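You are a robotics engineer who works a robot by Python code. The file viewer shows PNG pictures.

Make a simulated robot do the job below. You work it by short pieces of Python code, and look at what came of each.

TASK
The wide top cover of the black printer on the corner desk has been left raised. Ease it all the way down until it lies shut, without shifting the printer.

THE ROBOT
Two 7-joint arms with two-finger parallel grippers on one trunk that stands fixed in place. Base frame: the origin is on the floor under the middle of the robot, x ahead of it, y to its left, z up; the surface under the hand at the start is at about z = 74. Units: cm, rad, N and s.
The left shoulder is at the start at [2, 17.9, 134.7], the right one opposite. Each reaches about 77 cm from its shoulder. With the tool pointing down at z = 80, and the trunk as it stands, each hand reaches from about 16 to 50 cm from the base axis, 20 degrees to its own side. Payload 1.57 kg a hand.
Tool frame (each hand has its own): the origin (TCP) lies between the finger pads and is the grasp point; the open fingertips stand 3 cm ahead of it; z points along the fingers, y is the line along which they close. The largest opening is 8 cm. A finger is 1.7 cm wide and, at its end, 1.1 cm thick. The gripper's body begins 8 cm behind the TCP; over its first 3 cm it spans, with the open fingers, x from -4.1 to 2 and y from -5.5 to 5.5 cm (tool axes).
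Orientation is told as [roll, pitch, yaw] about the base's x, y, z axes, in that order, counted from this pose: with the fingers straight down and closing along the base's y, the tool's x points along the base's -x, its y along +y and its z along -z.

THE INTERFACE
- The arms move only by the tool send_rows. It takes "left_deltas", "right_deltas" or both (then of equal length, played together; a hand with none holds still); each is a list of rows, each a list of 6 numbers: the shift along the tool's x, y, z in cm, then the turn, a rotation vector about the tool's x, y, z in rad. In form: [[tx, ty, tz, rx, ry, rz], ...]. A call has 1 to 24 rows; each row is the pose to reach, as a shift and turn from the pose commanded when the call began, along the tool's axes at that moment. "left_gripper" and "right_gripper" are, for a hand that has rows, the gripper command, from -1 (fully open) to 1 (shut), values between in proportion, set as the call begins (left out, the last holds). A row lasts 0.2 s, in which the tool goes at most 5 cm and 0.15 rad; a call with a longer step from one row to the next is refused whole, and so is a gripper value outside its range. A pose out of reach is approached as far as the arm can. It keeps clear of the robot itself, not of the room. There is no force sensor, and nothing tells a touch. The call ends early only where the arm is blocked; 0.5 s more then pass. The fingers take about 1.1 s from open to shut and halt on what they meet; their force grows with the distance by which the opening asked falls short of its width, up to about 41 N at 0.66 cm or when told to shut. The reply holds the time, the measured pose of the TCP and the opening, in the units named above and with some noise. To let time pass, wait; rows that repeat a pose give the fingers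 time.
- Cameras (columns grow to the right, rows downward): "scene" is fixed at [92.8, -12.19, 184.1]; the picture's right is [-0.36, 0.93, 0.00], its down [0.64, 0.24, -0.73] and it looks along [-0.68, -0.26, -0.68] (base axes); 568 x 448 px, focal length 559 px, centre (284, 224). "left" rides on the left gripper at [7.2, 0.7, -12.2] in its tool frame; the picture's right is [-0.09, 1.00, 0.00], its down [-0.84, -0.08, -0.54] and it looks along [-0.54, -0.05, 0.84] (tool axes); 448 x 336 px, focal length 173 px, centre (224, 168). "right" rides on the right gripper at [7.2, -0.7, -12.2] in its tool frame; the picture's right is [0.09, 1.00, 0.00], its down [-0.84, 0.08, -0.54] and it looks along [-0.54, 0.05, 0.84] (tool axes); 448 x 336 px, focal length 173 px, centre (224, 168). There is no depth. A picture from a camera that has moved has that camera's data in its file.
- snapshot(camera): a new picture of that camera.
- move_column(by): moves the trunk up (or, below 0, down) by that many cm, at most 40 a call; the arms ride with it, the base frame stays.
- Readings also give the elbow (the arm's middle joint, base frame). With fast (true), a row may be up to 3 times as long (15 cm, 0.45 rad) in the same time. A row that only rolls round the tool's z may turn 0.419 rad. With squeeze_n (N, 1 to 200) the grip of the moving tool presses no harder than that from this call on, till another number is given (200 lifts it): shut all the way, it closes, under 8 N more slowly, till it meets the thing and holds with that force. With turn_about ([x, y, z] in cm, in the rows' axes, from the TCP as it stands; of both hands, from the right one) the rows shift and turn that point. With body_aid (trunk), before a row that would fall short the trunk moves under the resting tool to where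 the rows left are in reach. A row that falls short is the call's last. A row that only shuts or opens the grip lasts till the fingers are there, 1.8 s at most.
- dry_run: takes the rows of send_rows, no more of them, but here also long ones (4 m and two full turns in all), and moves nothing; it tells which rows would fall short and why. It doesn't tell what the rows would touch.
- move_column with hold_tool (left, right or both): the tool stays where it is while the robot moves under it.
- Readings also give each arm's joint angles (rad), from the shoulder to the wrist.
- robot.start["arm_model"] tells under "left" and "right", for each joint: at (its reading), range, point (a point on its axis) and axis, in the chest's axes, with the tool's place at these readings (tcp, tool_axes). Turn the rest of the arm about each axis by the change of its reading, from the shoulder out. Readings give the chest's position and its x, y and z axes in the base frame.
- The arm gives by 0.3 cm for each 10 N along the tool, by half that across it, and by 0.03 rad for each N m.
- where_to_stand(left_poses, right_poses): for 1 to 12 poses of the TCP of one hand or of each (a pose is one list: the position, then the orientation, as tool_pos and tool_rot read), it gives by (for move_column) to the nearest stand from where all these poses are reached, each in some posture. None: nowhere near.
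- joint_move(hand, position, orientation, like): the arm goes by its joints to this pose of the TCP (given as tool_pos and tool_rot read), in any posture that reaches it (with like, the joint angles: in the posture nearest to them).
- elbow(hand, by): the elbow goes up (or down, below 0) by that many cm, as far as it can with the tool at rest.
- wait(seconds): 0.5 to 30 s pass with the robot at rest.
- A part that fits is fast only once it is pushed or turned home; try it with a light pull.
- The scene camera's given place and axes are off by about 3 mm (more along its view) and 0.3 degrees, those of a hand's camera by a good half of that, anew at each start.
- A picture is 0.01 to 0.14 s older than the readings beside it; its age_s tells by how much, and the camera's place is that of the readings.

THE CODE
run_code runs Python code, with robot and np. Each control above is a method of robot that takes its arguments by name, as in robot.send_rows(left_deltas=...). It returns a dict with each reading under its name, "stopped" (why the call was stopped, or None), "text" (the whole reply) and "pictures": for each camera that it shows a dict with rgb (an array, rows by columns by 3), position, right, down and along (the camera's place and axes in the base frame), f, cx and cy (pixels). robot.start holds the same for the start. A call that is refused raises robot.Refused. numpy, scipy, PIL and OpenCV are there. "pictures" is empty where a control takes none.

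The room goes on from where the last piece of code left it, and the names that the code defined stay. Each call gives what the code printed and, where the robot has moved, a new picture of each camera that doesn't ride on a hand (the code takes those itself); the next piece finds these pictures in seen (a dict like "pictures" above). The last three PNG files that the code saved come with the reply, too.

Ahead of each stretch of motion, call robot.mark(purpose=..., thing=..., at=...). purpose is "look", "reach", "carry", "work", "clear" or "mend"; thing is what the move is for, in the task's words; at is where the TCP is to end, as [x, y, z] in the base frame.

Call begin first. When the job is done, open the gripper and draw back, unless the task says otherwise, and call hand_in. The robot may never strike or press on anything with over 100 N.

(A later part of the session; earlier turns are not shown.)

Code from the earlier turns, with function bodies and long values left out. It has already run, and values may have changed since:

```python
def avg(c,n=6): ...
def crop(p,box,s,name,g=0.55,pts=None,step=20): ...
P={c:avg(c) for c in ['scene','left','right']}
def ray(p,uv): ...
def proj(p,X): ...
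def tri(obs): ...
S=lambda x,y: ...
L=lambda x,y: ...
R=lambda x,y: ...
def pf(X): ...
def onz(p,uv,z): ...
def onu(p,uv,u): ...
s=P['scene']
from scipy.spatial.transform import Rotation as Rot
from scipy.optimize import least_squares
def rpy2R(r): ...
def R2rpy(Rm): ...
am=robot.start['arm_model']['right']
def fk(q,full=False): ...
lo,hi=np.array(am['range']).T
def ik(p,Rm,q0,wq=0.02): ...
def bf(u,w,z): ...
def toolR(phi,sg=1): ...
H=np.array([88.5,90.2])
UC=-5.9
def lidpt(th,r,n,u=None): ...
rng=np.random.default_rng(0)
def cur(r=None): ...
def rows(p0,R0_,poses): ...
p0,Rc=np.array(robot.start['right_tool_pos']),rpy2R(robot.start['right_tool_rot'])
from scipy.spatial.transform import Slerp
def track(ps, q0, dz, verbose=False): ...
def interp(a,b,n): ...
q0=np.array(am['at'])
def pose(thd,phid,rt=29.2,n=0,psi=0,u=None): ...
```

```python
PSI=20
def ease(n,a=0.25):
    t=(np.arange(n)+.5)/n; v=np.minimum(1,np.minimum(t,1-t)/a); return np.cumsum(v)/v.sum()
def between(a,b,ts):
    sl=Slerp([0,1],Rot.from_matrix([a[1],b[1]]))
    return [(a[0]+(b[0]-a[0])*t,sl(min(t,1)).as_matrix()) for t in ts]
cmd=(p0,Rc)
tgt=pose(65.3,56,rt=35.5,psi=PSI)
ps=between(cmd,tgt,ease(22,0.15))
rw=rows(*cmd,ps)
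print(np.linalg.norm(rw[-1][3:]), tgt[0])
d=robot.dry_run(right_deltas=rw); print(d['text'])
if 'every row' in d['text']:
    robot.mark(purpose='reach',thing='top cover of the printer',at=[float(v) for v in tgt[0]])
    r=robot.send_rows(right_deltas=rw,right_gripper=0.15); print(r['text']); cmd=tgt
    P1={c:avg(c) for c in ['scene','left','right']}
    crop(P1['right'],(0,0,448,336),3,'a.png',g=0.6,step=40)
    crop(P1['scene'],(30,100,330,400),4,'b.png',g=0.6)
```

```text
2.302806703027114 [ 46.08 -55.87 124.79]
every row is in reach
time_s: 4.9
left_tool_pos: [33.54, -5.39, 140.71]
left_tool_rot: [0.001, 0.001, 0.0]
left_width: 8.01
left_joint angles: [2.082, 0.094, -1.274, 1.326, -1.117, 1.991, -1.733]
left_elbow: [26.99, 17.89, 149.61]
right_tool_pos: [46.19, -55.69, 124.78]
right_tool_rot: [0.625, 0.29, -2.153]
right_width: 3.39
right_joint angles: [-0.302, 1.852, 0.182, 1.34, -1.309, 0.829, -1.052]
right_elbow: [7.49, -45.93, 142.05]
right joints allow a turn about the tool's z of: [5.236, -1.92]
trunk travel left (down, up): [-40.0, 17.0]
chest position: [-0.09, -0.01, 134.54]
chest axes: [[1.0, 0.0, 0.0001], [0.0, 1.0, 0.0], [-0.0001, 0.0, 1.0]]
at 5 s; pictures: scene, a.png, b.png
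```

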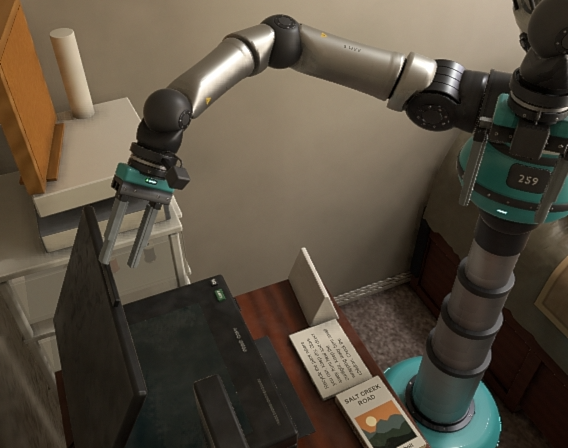

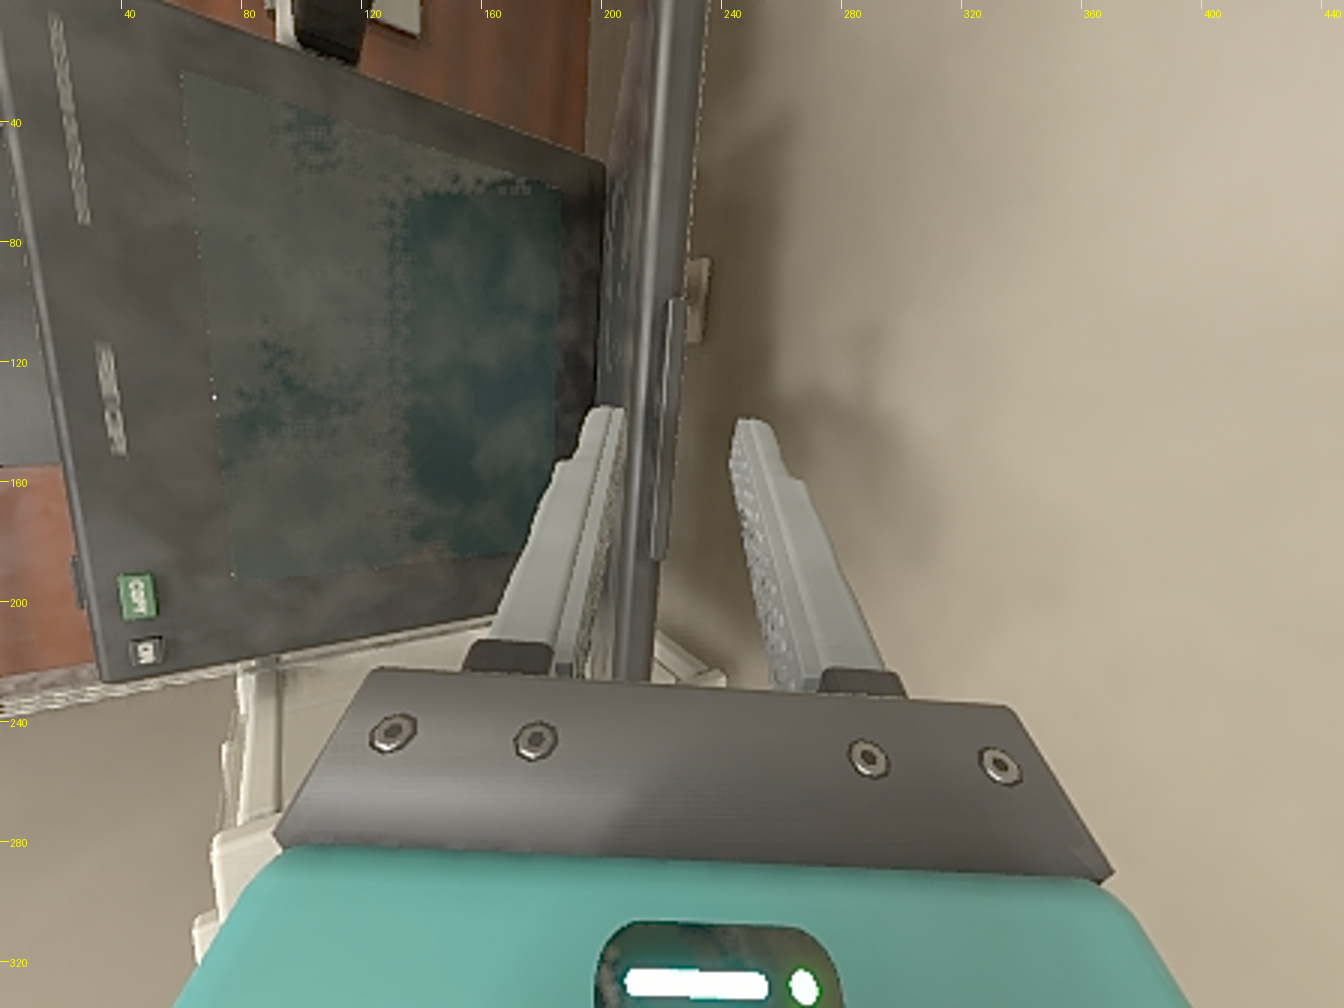

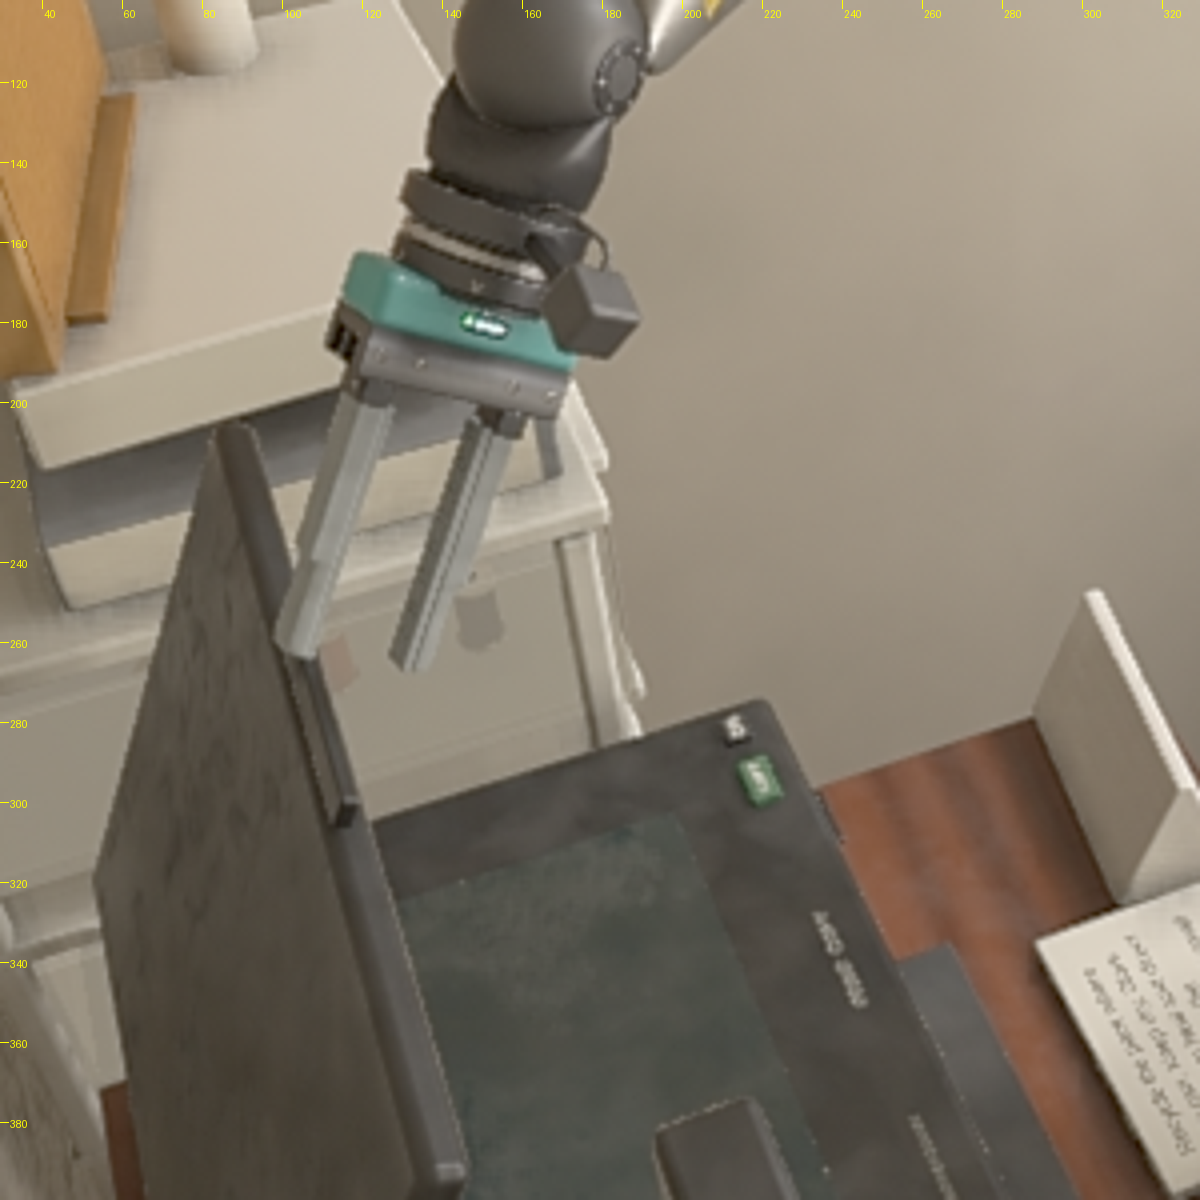

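```python
R1=lambda x,y:(P1['right'],np.array([x/3,y/3]))
sc=lambda u,v:(P['scene'],np.array([u,v],float))
for k,o in {'tabnear':[sc(117.5,300),R1(676,298),L(220,884)],'tabfar':[sc(103.5,257),R1(658,558),R(425,790)],
 'A':[S(766,379),L(250,116),R(686,117),R1(103,682)],'green':[S(759,461),L(345,223),R(741,234),R1(138,596)],
 'glassA':[S(678,492),R(695,288),R1(233,580)],'glassB':[S(892,1003),L(775,582),R(1018,615),R1(180,68)],
 'D':[L(665,818),R(820,808),R1(606,163)]}.items():
    x,e=tri(o);print(k,pf(x),e)
pm,Rm=cur(r); print(pm-cmd[0],Rot.from_matrix(cmd[1].T@Rm).as_rotvec())
def tips(pm,Rm,w):
    return [pm+Rm@np.array([x,sy*y,3]) for sy in(1,-1) for y in (w/2,w/2+1.1) for x in(.85,-.85)]
t=np.array(tips(pm,Rm,3.39))
th=np.radians(65.3)
lidp=[lidpt(th,rr,nn,uu) for uu in(-10.6,-1.2) for rr,nn in[(30.7,.9),(30.7,-.9),(32.2,.5),(32.2,-.1)]]
crop(P1['right'],(180,80,280,200),9,'a.png',g=0.6,step=10,pts=proj(P1['right'],np.r_[t,lidp])-.5)
crop(P1['scene'],(80,220,170,320),10,'b.png',g=0.6,step=10,pts=proj(P1['scene'],np.r_[t,lidp])-.5)
```

```text
tabnear [ -1.01  75.27 119.52] [array([0.6, 1.1]), array([-1. ,  0.8]), array([-0.9,  0.6])]
tabfar [-10.7   75.43 119.62] [array([0.8, 0.4]), array([-0.3, -1.4]), array([-1.5,  0.1])]
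A [-26.56  52.6   89.1 ] [array([ 0.3, -0.4]), array([1.4, 0.3]), array([-1.1,  0.2]), array([-0.4,  0.2])]
green [-20.59  54.9   89.43] [array([ 1. , -0.1]), array([0.9, 0.6]), array([-1.4, -0.3]), array([-0.3, -0.2])]
glassA [-20.33  59.73  89.26] [array([0.5, 0.6]), array([-0.7,  0.1]), array([-0.5,  0.1])]
glassB [11.44 59.65 89.29] [array([2. , 0.9]), array([0. , 0.5]), array([-0.7,  0.5]), array([-1. ,  1.8])]
D [14.88 87.74 88.95] [array([0.5, 0.7]), array([-0.8,  0.3]), array([-1.9,  0.5])]
[ 0.11  0.18 -0.01] [-0.  0. -0.]
at 5 s; pictures: a.png, b.png
```

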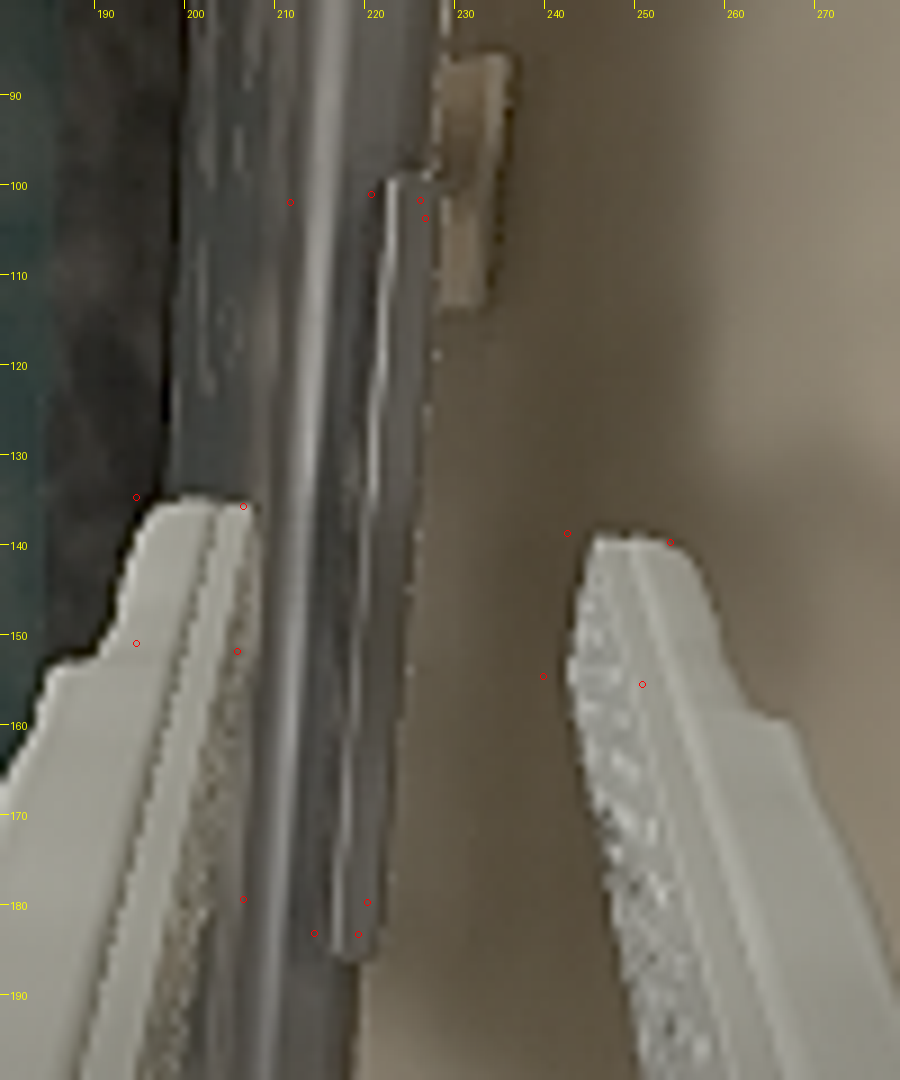

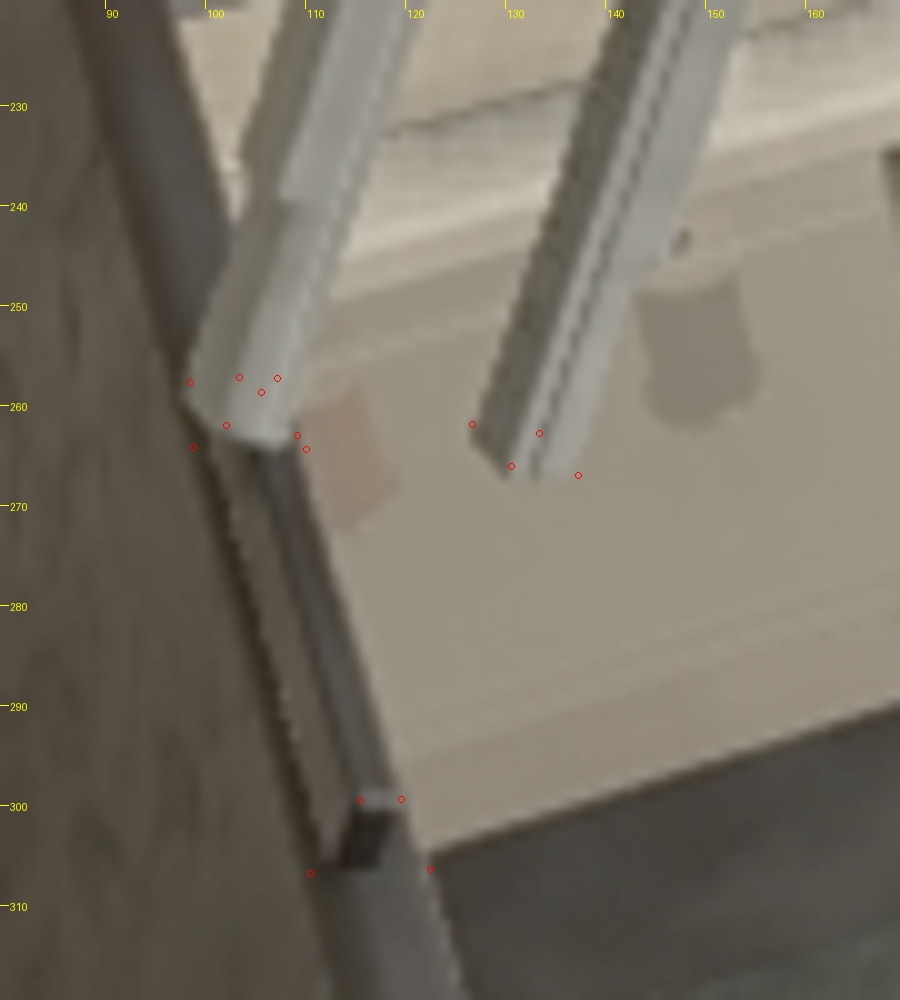

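```python
def phi_of(t): return 33+(56-33)*t/65.3
def go(ps,purpose,grip=None,thing='top cover of the printer',**kw):
    global cmd,r
    rw=rows(*cmd,ps)
    d=robot.dry_run(right_deltas=rw)
    if 'every row' not in d['text']: print('DRY',d['text']); return False
    robot.mark(purpose=purpose,thing=thing,at=[float(v) for v in ps[-1][0]])
    if grip is not None: kw['right_gripper']=grip
    r=robot.send_rows(right_deltas=rw,**kw); cmd=ps[-1]
    pm,Rm=cur(r)
    print(r['stopped'],r['time_s'],'err',pf(pm-cmd[0]),np.round(Rot.from_matrix(cmd[1].T@Rm).as_rotvec()*1000),'w',r['right_width'],r['right_joint angles'],r['right_elbow'])
    return not r['stopped']
RT=28.9
ins=between(cmd,pose(65.3,56,rt=RT,n=-0.1,psi=PSI),ease(7,0.35))
full=[pose(t,phi_of(t),rt=RT,n=-0.1,psi=PSI) for t in np.linspace(65.3,2,20)]
d=robot.dry_run(right_deltas=rows(*cmd,ins[-1:]+full)); print(d['text'])
if 'every row' in d['text'] and go(ins,'reach'):
    go([pose(t,phi_of(t),rt=RT,n=-0.1,psi=PSI) for t in 65.3+(40-65.3)*ease(13,0.3)],'work')
P2={c:avg(c) for c in ['scene','left','right']}
crop(P2['right'],(0,0,448,336),3,'a.png',g=0.6,step=40)
crop(P2['scene'],(30,148,330,448),4,'b.png',g=0.6)
crop(P2['left'],(0,20,220,240),5,'c.png')
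```

```text
every row is in reach
None 6.8 err [-0.04 -0.04  0.05] [-2.  3. -0.] w 3.39 [-0.684, 1.892, 0.326, 1.183, -1.112, 0.646, -1.215] [10.45, -45.04, 140.8]
None 9.9 err [ 0.1   0.05 -0.  ] [-0.  4.  5.] w 3.4 [0.229, 1.792, -0.757, 1.857, -2.412, 0.401, -0.016] [3.21, -46.82, 139.31]
at 10 s; pictures: scene, a.png, b.png, c.png
```

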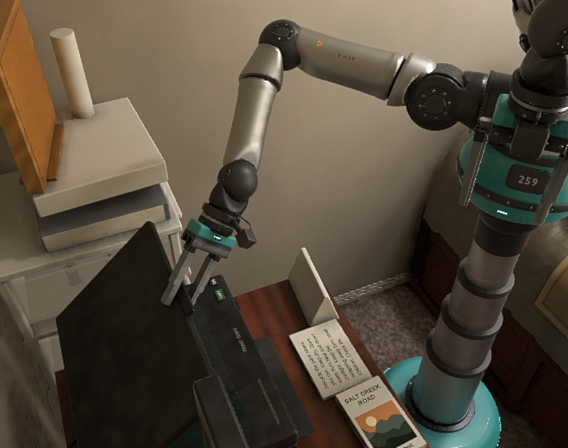

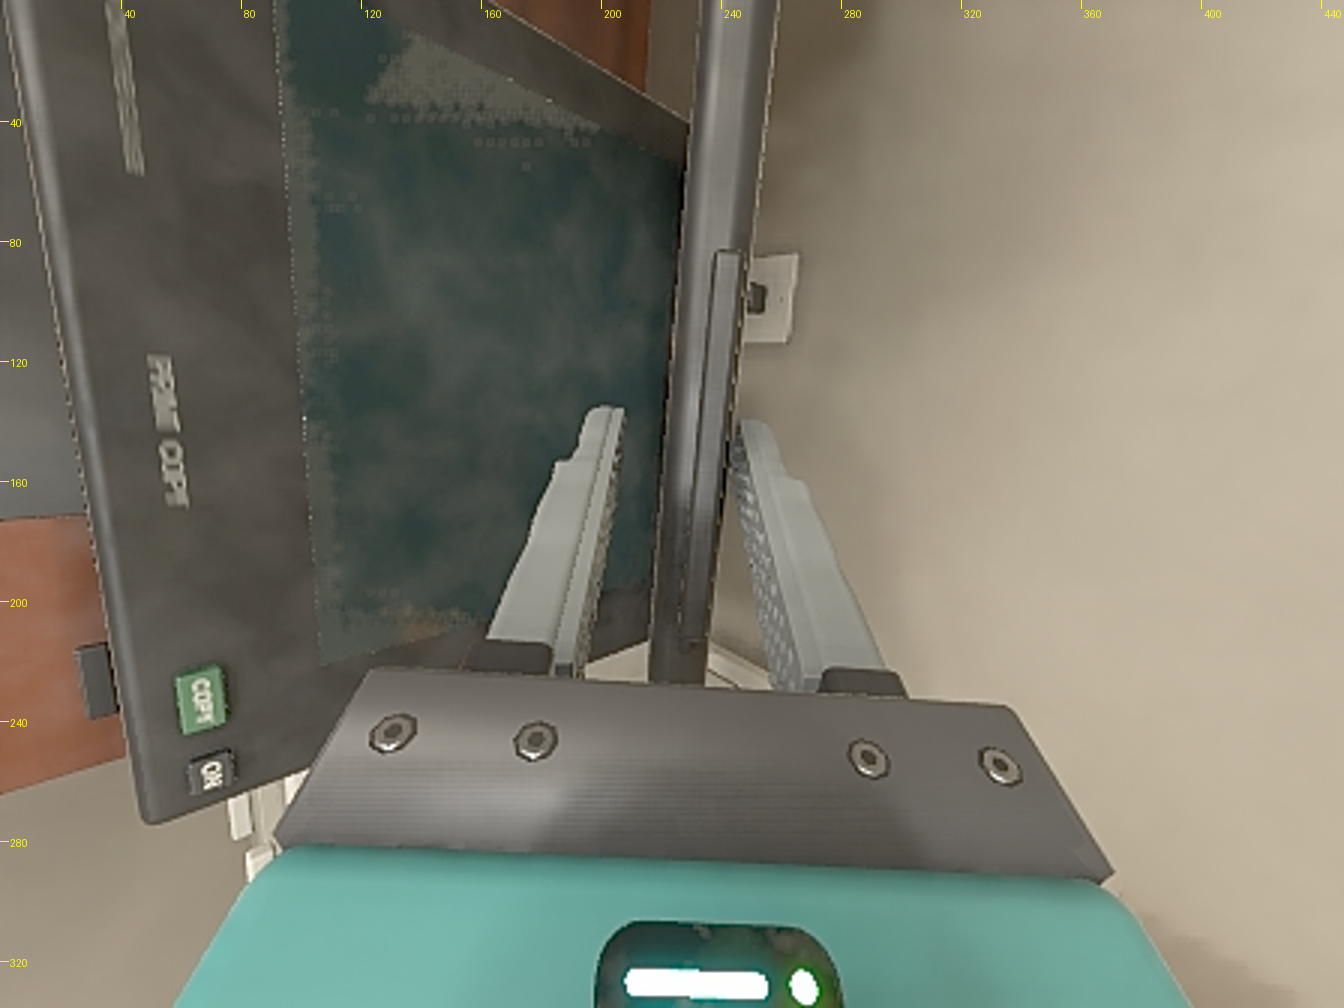

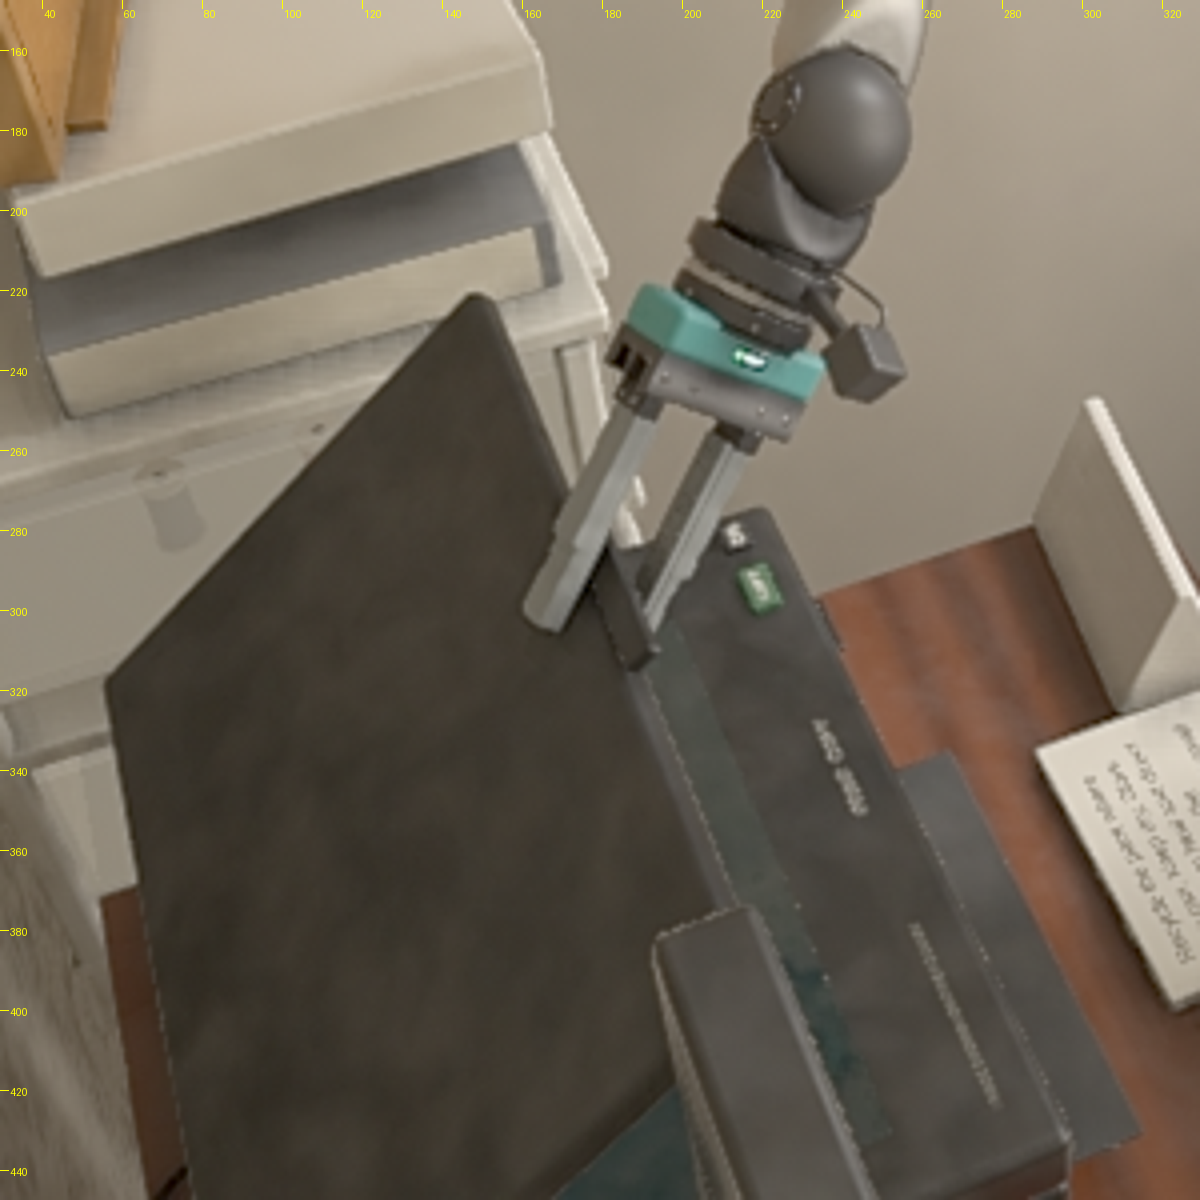

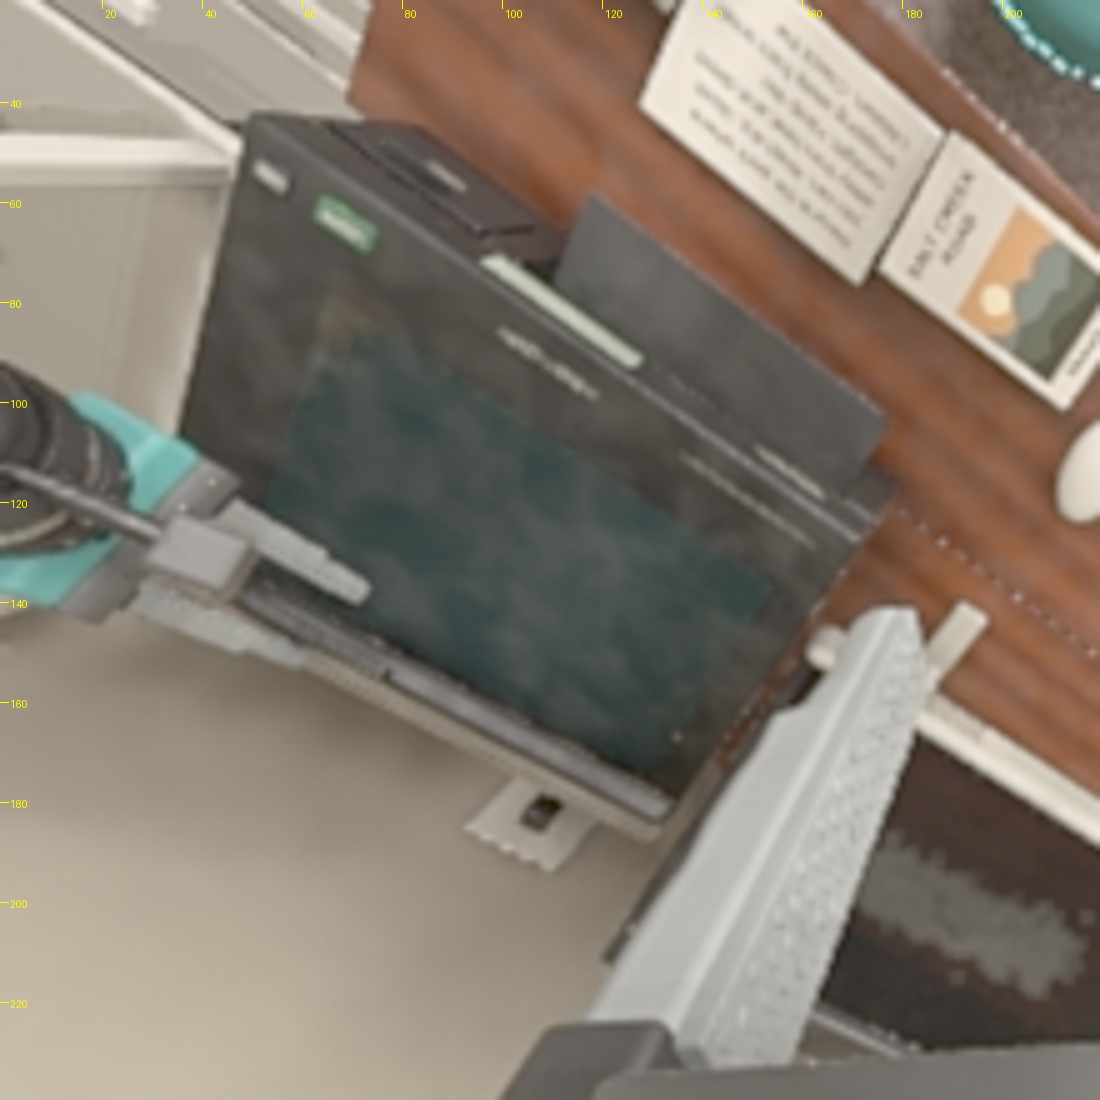

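```python
crop(P2['scene'],(140,210,220,330),9,'a.png',g=0.5,step=10)
S2=lambda x,y:(P2['scene'],np.array([30+x/4,148+y/4]))
R2=lambda x,y:(P2['right'],np.array([x/3,y/3]))
x,e=tri([S2(655,648),R2(728,250),L(388,675)]);print(pf(x),e)
print(onu(s,S2(655,648)[1],-1.2),onu(s,S2(105,682)[1],-26.2),onu(s,S2(476,294)[1],-26.2))
a0=np.array([75.3,119.6]);a1=onu(s,S2(655,648)[1],-1.2)[1:]
b0=np.array([88.79,91.93]);b1=onu(s,S2(105,682)[1],-26.2)[1:]
an=lambda v:np.arctan2(v[1],-v[0])
dth=an(a1-b1)-an(a0-b0);print(np.degrees(dth),np.linalg.norm(a0-b0),np.linalg.norm(a1-b1))
c,s_=np.cos(-dth),np.sin(-dth);M=np.array([[c,-s_],[s_,c]])
Hh=np.linalg.solve(np.eye(2)-M,(a1+b1)/2-M@(a0+b0)/2);print('hinge',Hh)
for v in (a0,a1): print(np.linalg.norm(v-H),np.degrees(an(v-H)))
```

```text
[ -0.9   64.51 111.84] [array([0.4, 0.7]), array([-0.7, -0.4]), array([-0.8,  0.1])]
[ -1.2   64.5  111.66] [-26.2   88.2   92.11] [-26.2   65.87 110.71]
-24.487826430524375 30.783258437014098 30.7169516902668
hinge [88.14 90.7 ]
32.227317604789874 65.82089285331082
32.19123171224307 41.801871742422556
at 10 s; pictures: a.png
```

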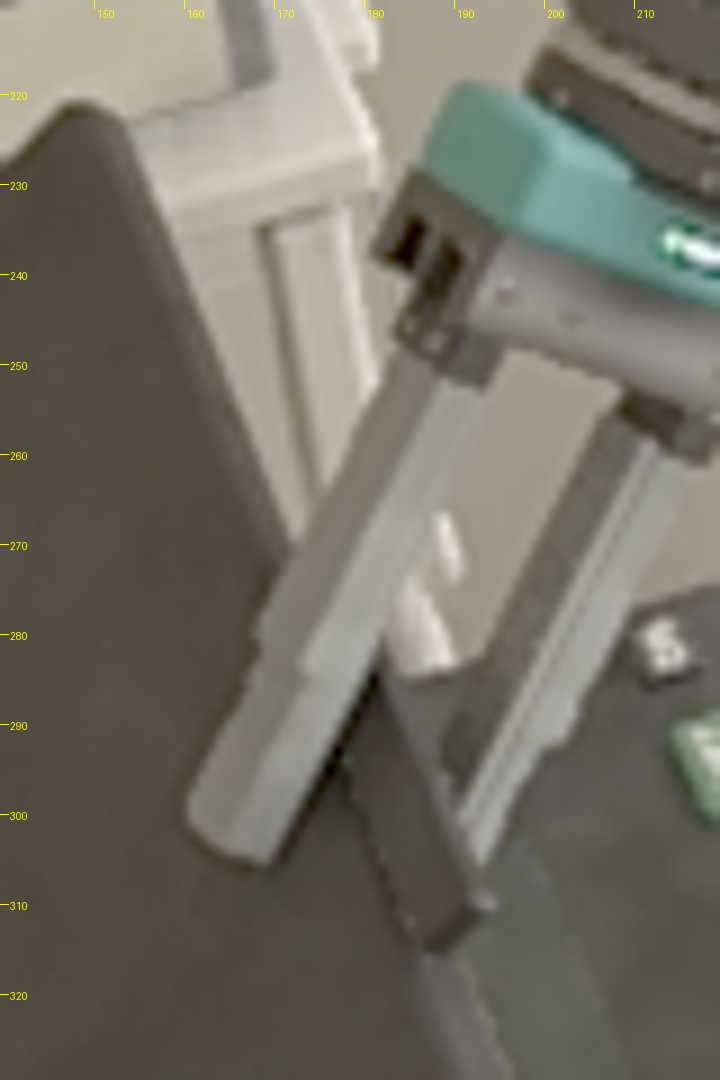

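```python
go([pose(t,phi_of(t),rt=RT,n=-0.1,psi=PSI) for t in 40+(6-40)*ease(20,0.25)],'work')
P3={c:avg(c) for c in ['scene','left','right']}
crop(P3['right'],(0,0,448,336),3,'a.png',g=0.6,step=40)
crop(P3['scene'],(150,248,330,448),6,'b.png',g=0.6)
crop(P3['left'],(0,20,220,240),5,'c.png')
```

```text
DRY right hand would fall short: row 9, 10, 11, 12, 13, 14, 15, 16, 17, 18, 19, 20 (row 9: joint 3, 5 at its end (1 is at the shoulder); short by 0.6 cm and 0.017 rad; another posture of the arm reaches the last pose; with body_aid the robot looks for a place from which the rows are in reach)
at 10 s; pictures: scene, a.png, b.png, c.png
```

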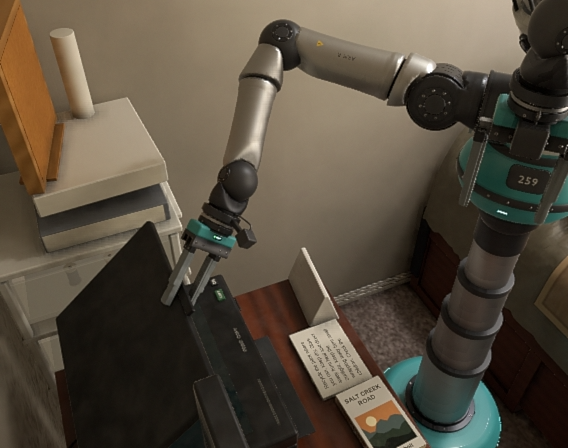

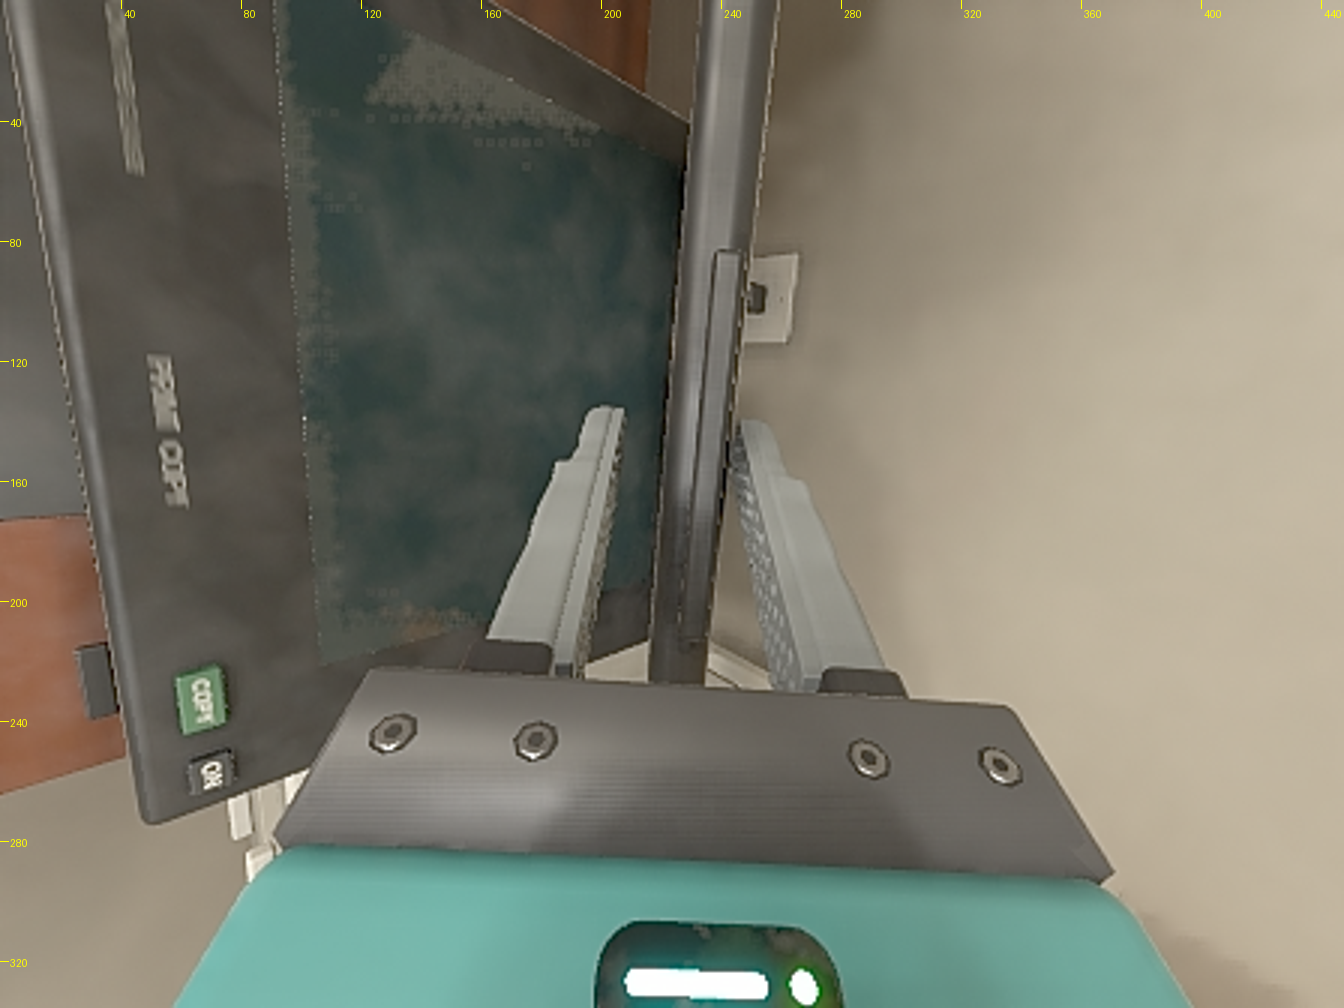

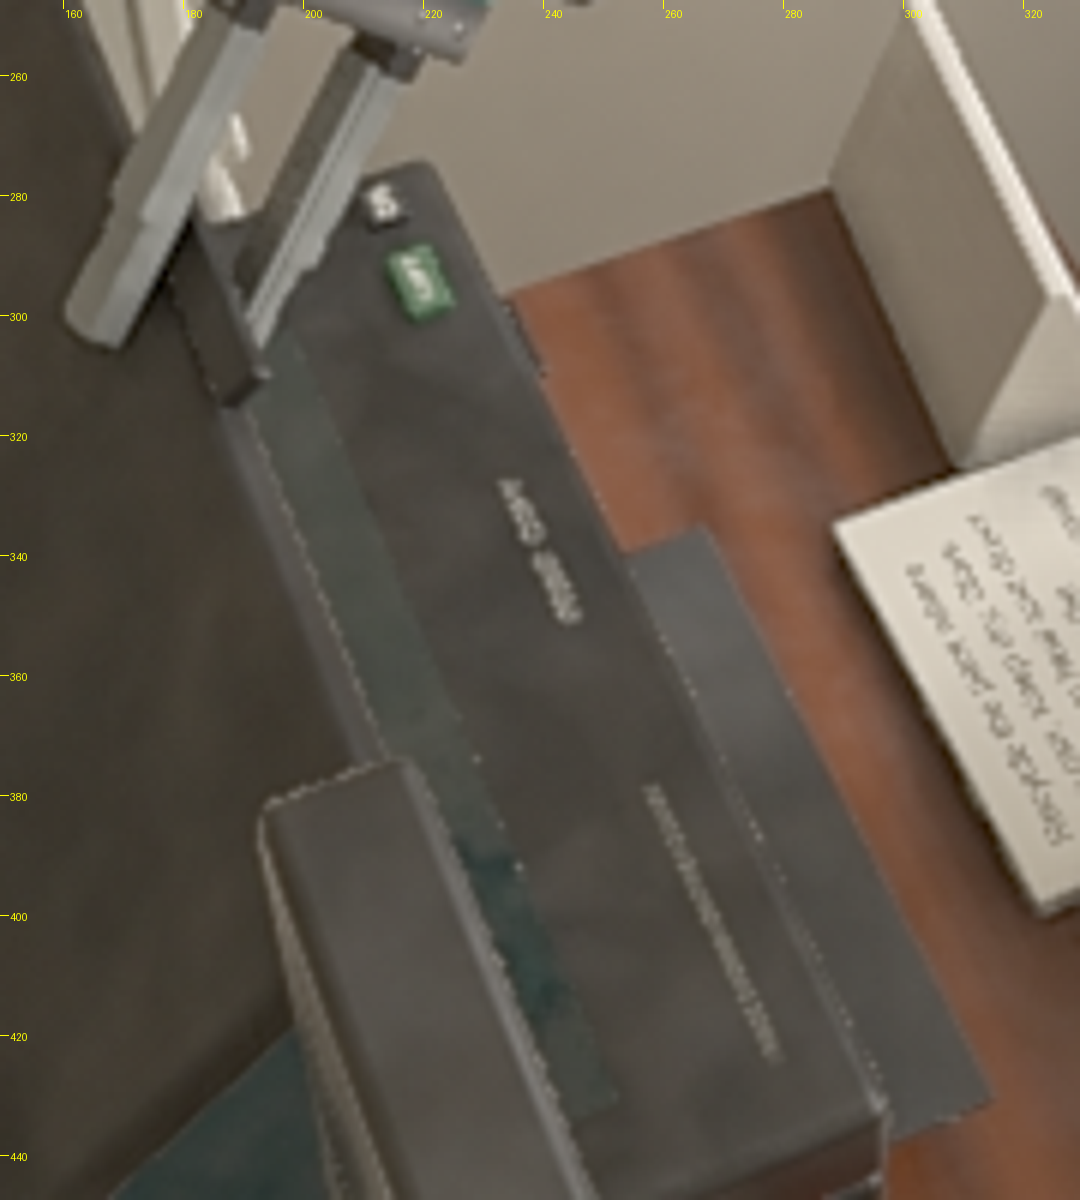

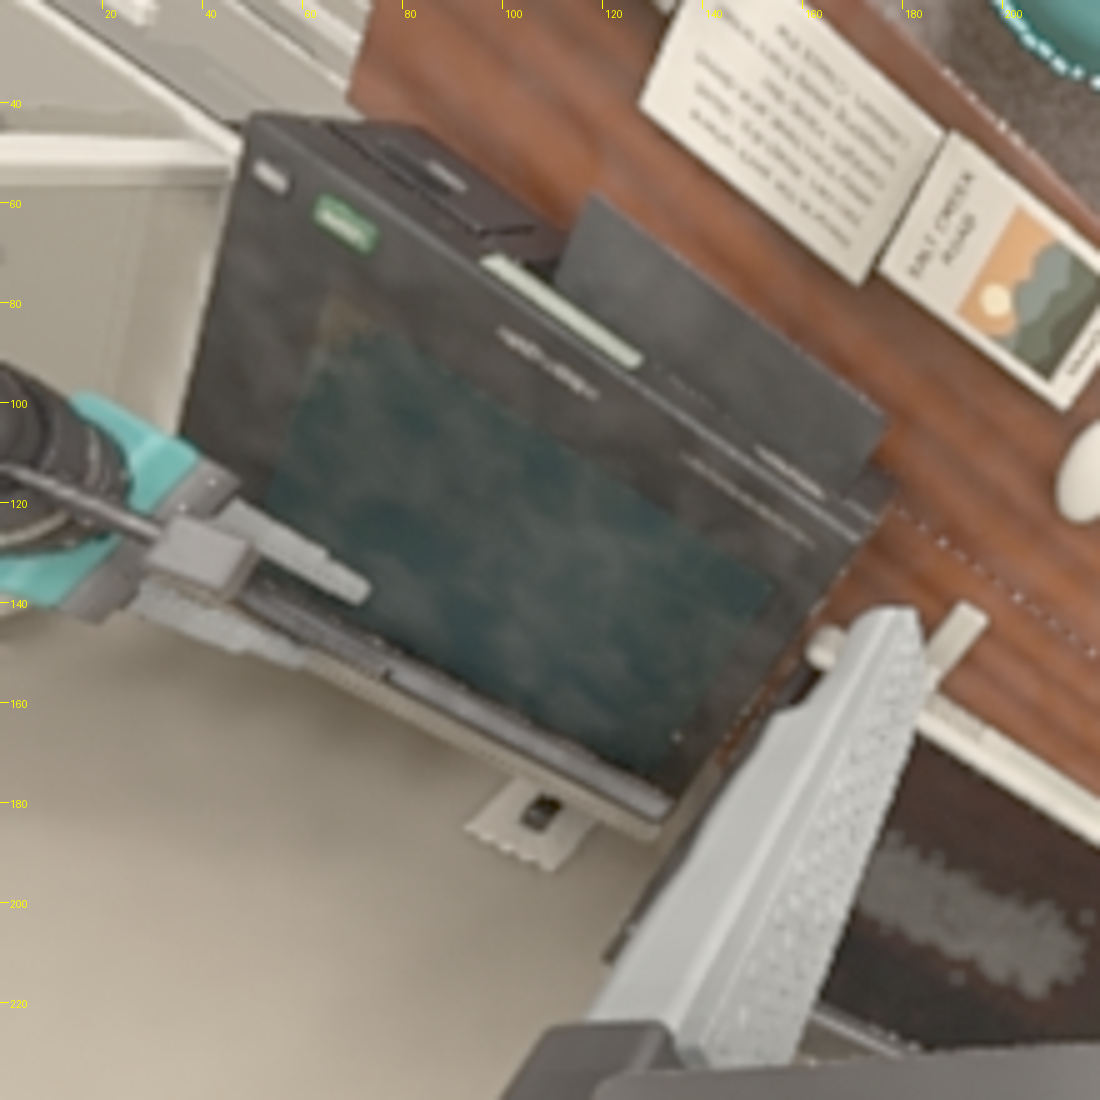

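```python
qn=np.array(r['right_joint angles'])
def arc2(pe,psie,ts,k=1.0):
    out=[]
    for t in ts:
        f=(40-t)/34; g=min(1,f*k); g=np.sin(g*np.pi/2)
        out.append(pose(t,phi_of(40)+(pe-phi_of(40))*f,rt=RT,n=-0.1,psi=PSI+(psie-PSI)*g))
    return out
ts=40+(6-40)*ease(20,0.25)
for pe in [25,35,42]:
    for psie in [20,25,30,35,40]:
        ps=arc2(pe,psie,ts,1.6)
        ext=[pose(3,pe,rt=32,psi=psie),pose(0,pe,rt=29,n=1.5,psi=psie)]
        d=robot.dry_run(right_deltas=rows(*cmd,ps+ext))
        o=track(ps,qn,0)
        Q=np.array([qn]+[x[0] for x in o])
        print(pe,psie,d['text'][:60],'| my',round(max(x[1] for x in o),2),round(min(x[2] for x in o),2),round(np.abs(np.diff(Q,axis=0)).max(),2),Q[-1])
```

```text
25 20 right hand would fall short: row 8, 9, 10, 11, 12, 13, 14, 1 | my 10.31 0.02 0.7 [ 1.85  1.72 -2.55  1.88 -2.84  0.41  0.01]
25 25 right hand would fall short: row 8, 9, 10, 11, 12, 13, 14, 1 | my 10.04 0.02 0.71 [ 1.88  1.85 -2.55  1.87 -2.84  0.25 -0.15]
25 30 right hand would fall short: row 8, 9, 10, 11, 12, 13, 14, 1 | my 9.78 0.02 0.66 [ 1.88  1.88 -2.55  1.84 -2.84  0.14 -0.21]
25 35 right hand would fall short: row 9, 10, 11, 12, 13, 14, 15,  | my 9.61 0.02 0.57 [ 1.86  1.88 -2.55  1.8  -2.84  0.04 -0.23]
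25 40 right hand would fall short: row 9, 10, 11, 12, 13, 14, 15,  | my 1.07 0.02 1.37 [ 0.77  1.32 -2.07  1.45 -1.34 -0.98 -1.42]
35 20 right hand would fall short: row 9, 10, 11, 12, 13, 14, 15,  | my 7.24 0.02 0.63 [ 1.78  1.57 -2.55  1.84 -2.84  0.47  0.22]
35 25 right hand would fall short: row 10, 11, 12, 13, 14, 15, 16, | my 7.27 0.02 0.6 [ 1.8   1.68 -2.55  1.82 -2.84  0.3   0.09]
35 30 right hand would fall short: row 10, 11, 12, 13, 14, 15, 16, | my 7.26 0.02 0.5 [ 1.81  1.73 -2.55  1.78 -2.84  0.17  0.02]
35 35 right hand would fall short: row 10, 11, 12, 13, 14, 15, 16, | my 7.29 0.02 0.41 [ 1.8   1.75 -2.55  1.75 -2.84  0.05 -0.02]
35 40 every row is in reach | my 0.0 0.12 1.03 [ 0.86  1.4  -2.07  1.51 -1.41 -0.76 -1.27]
42 20 right hand would fall short: row 11, 12, 13, 14, 15, 16, 17, | my 4.52 0.02 2.76 [-0.43  0.56  0.35  1.8  -2.71  0.65 -1.  ]
42 25 right hand would fall short: row 11, 12, 13, 14, 15, 16, 17, | my 5.27 0.02 0.45 [ 1.76  1.61 -2.55  1.78 -2.84  0.29  0.2 ]
42 30 right hand would fall short: row 11, 12, 13, 14, 15, 16, 17, | my 5.42 0.02 0.34 [ 1.77  1.65 -2.55  1.75 -2.84  0.16  0.14]
42 35 right hand would fall short: row 11, 12, 13, 14, 15, 16, 17, | my 5.63 0.02 0.36 [ 1.76  1.68 -2.55  1.71 -2.84  0.03  0.1 ]
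42 40 every row is in reach | my 0.0 0.03 0.46 [ 0.93  1.44 -2.07  1.52 -1.51 -0.6  -1.11]
at 10 s; pictures: scene
```

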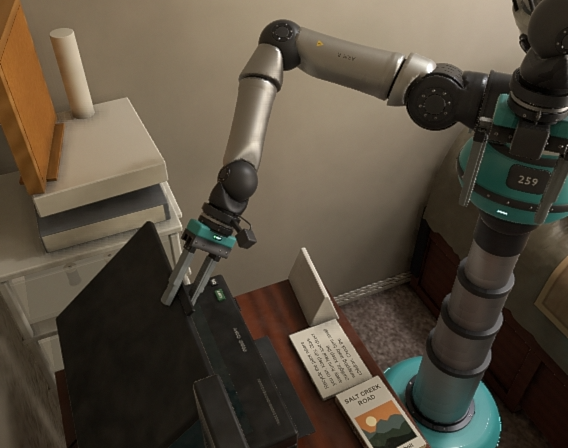

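```python
from scipy.interpolate import PchipInterpolator
ths=np.r_[40,40+(6-40)*ease(24,0.25)]
def prof(phs,pss,kn=(0,6,12,18,24)):
    ph=PchipInterpolator(kn,[phi_of(40)]+list(phs))(np.arange(25)); pi_=PchipInterpolator(kn,[PSI]+list(pss))(np.arange(25))
    return [pose(t,a,rt=RT,n=-0.1,psi=b) for t,a,b in zip(ths,ph,pi_)][1:]
print(ths[[6,12,18,24]])
cands={}
for phs in [(52,46,39,35),(55,48,40,35),(48,42,36,33)]:
    for pss in [(30,35,33,30),(34,38,34,30),(38,40,35,30),(30,30,28,25)]:
        ps=prof(phs,pss)
        ext=[pose(3,phs[-1],rt=32,psi=pss[-1]),pose(0,phs[-1],rt=29,n=1.5,psi=pss[-1])]
        d=robot.dry_run(right_deltas=rows(*cmd,ps))
        o=track(ps,qn,0)
        Q=np.array([qn]+[x[0] for x in o]);cands[(phs,pss)]=(ps,Q)
        print(phs,pss,d['text'][:40],'| my',round(max(x[1] for x in o),2),round(min(x[2] for x in o),2),round(np.abs(np.diff(Q,axis=0)).max(),2),round(np.abs(np.diff(Q,axis=0)).sum(),1),Q[-1])
```

```text
[34.33 23.   11.67  6.  ]
(52, 46, 39, 35) (30, 35, 33, 30) right hand would fall short: row 13, 14, | my 7.26 0.02 0.46 6.8 [ 1.81  1.73 -2.55  1.78 -2.84  0.17  0.02]
(52, 46, 39, 35) (34, 38, 34, 30) every row is in reach | my 0.0 0.53 0.21 6.5 [ 0.28  1.43 -1.35  1.67 -1.   -0.65 -1.77]
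(52, 46, 39, 35) (38, 40, 35, 30) every row is in reach | my 0.0 0.53 0.17 6.4 [ 0.16  1.43 -1.2   1.67 -1.   -0.64 -1.79]
(52, 46, 39, 35) (30, 30, 28, 25) right hand would fall short: row 13, 14, | my 7.27 0.02 0.4 7.0 [ 1.8   1.68 -2.55  1.82 -2.84  0.3   0.09]
(55, 48, 40, 35) (30, 35, 33, 30) every row is in reach | my 0.0 0.59 0.5 8.3 [ 0.59  1.43 -1.69  1.67 -0.99 -0.69 -1.73]
(55, 48, 40, 35) (34, 38, 34, 30) every row is in reach | my 1.07 0.02 1.63 17.4 [ 0.92  1.42 -2.07  1.67 -0.98 -0.74 -1.69]
(55, 48, 40, 35) (38, 40, 35, 30) every row is in reach | my 0.0 0.59 0.21 7.1 [ 0.03  1.42 -1.05  1.67 -1.01 -0.62 -1.81]
(55, 48, 40, 35) (30, 30, 28, 25) every row is in reach | my 7.27 0.02 0.45 8.5 [ 1.8   1.68 -2.55  1.82 -2.84  0.3   0.09]
(48, 42, 36, 33) (30, 35, 33, 30) right hand would fall short: row 12, 13, | my 7.77 0.02 0.36 5.5 [ 1.82  1.75 -2.55  1.79 -2.84  0.16 -0.02]
(48, 42, 36, 33) (34, 38, 34, 30) every row is in reach | my 0.0 0.22 0.73 9.2 [ 0.9   1.4  -2.07  1.66 -0.99 -0.79 -1.7 ]
(48, 42, 36, 33) (38, 40, 35, 30) every row is in reach | my 0.0 0.46 0.19 6.2 [ 0.47  1.42 -1.57  1.66 -1.01 -0.72 -1.76]
(48, 42, 36, 33) (30, 30, 28, 25) right hand would fall short: row 12, 13, | my 7.84 0.02 0.36 5.5 [ 1.81  1.7  -2.55  1.82 -2.84  0.3   0.05]
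at 10 s; pictures: scene
```

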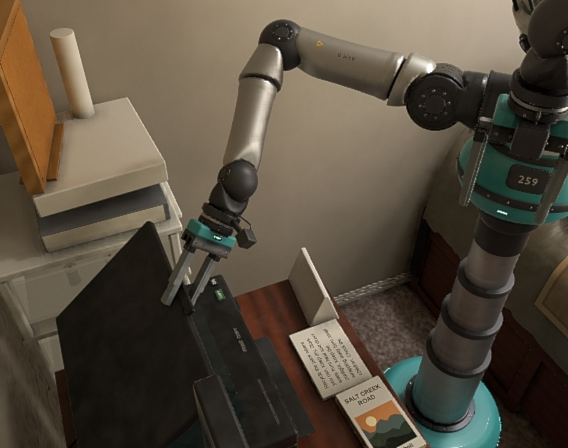

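```python
ps,Q=cands[((52,46,39,35),(38,40,35,30))]
go(ps,'work')
P3={c:avg(c) for c in ['scene','left','right']}
crop(P3['right'],(0,0,448,336),3,'a.png',g=0.6,step=40)
crop(P3['scene'],(150,248,330,448),6,'b.png',g=0.6)
crop(P3['left'],(0,20,220,240),5,'c.png')
```

```text
None 15.1 err [ 0.15  0.01 -0.12] [ 5. -3.  4.] w 3.42 [0.119, 1.435, -1.154, 1.688, -0.983, -0.625, -1.813] [4.04, -46.46, 128.12]
at 15 s; pictures: scene, a.png, b.png, c.png
```

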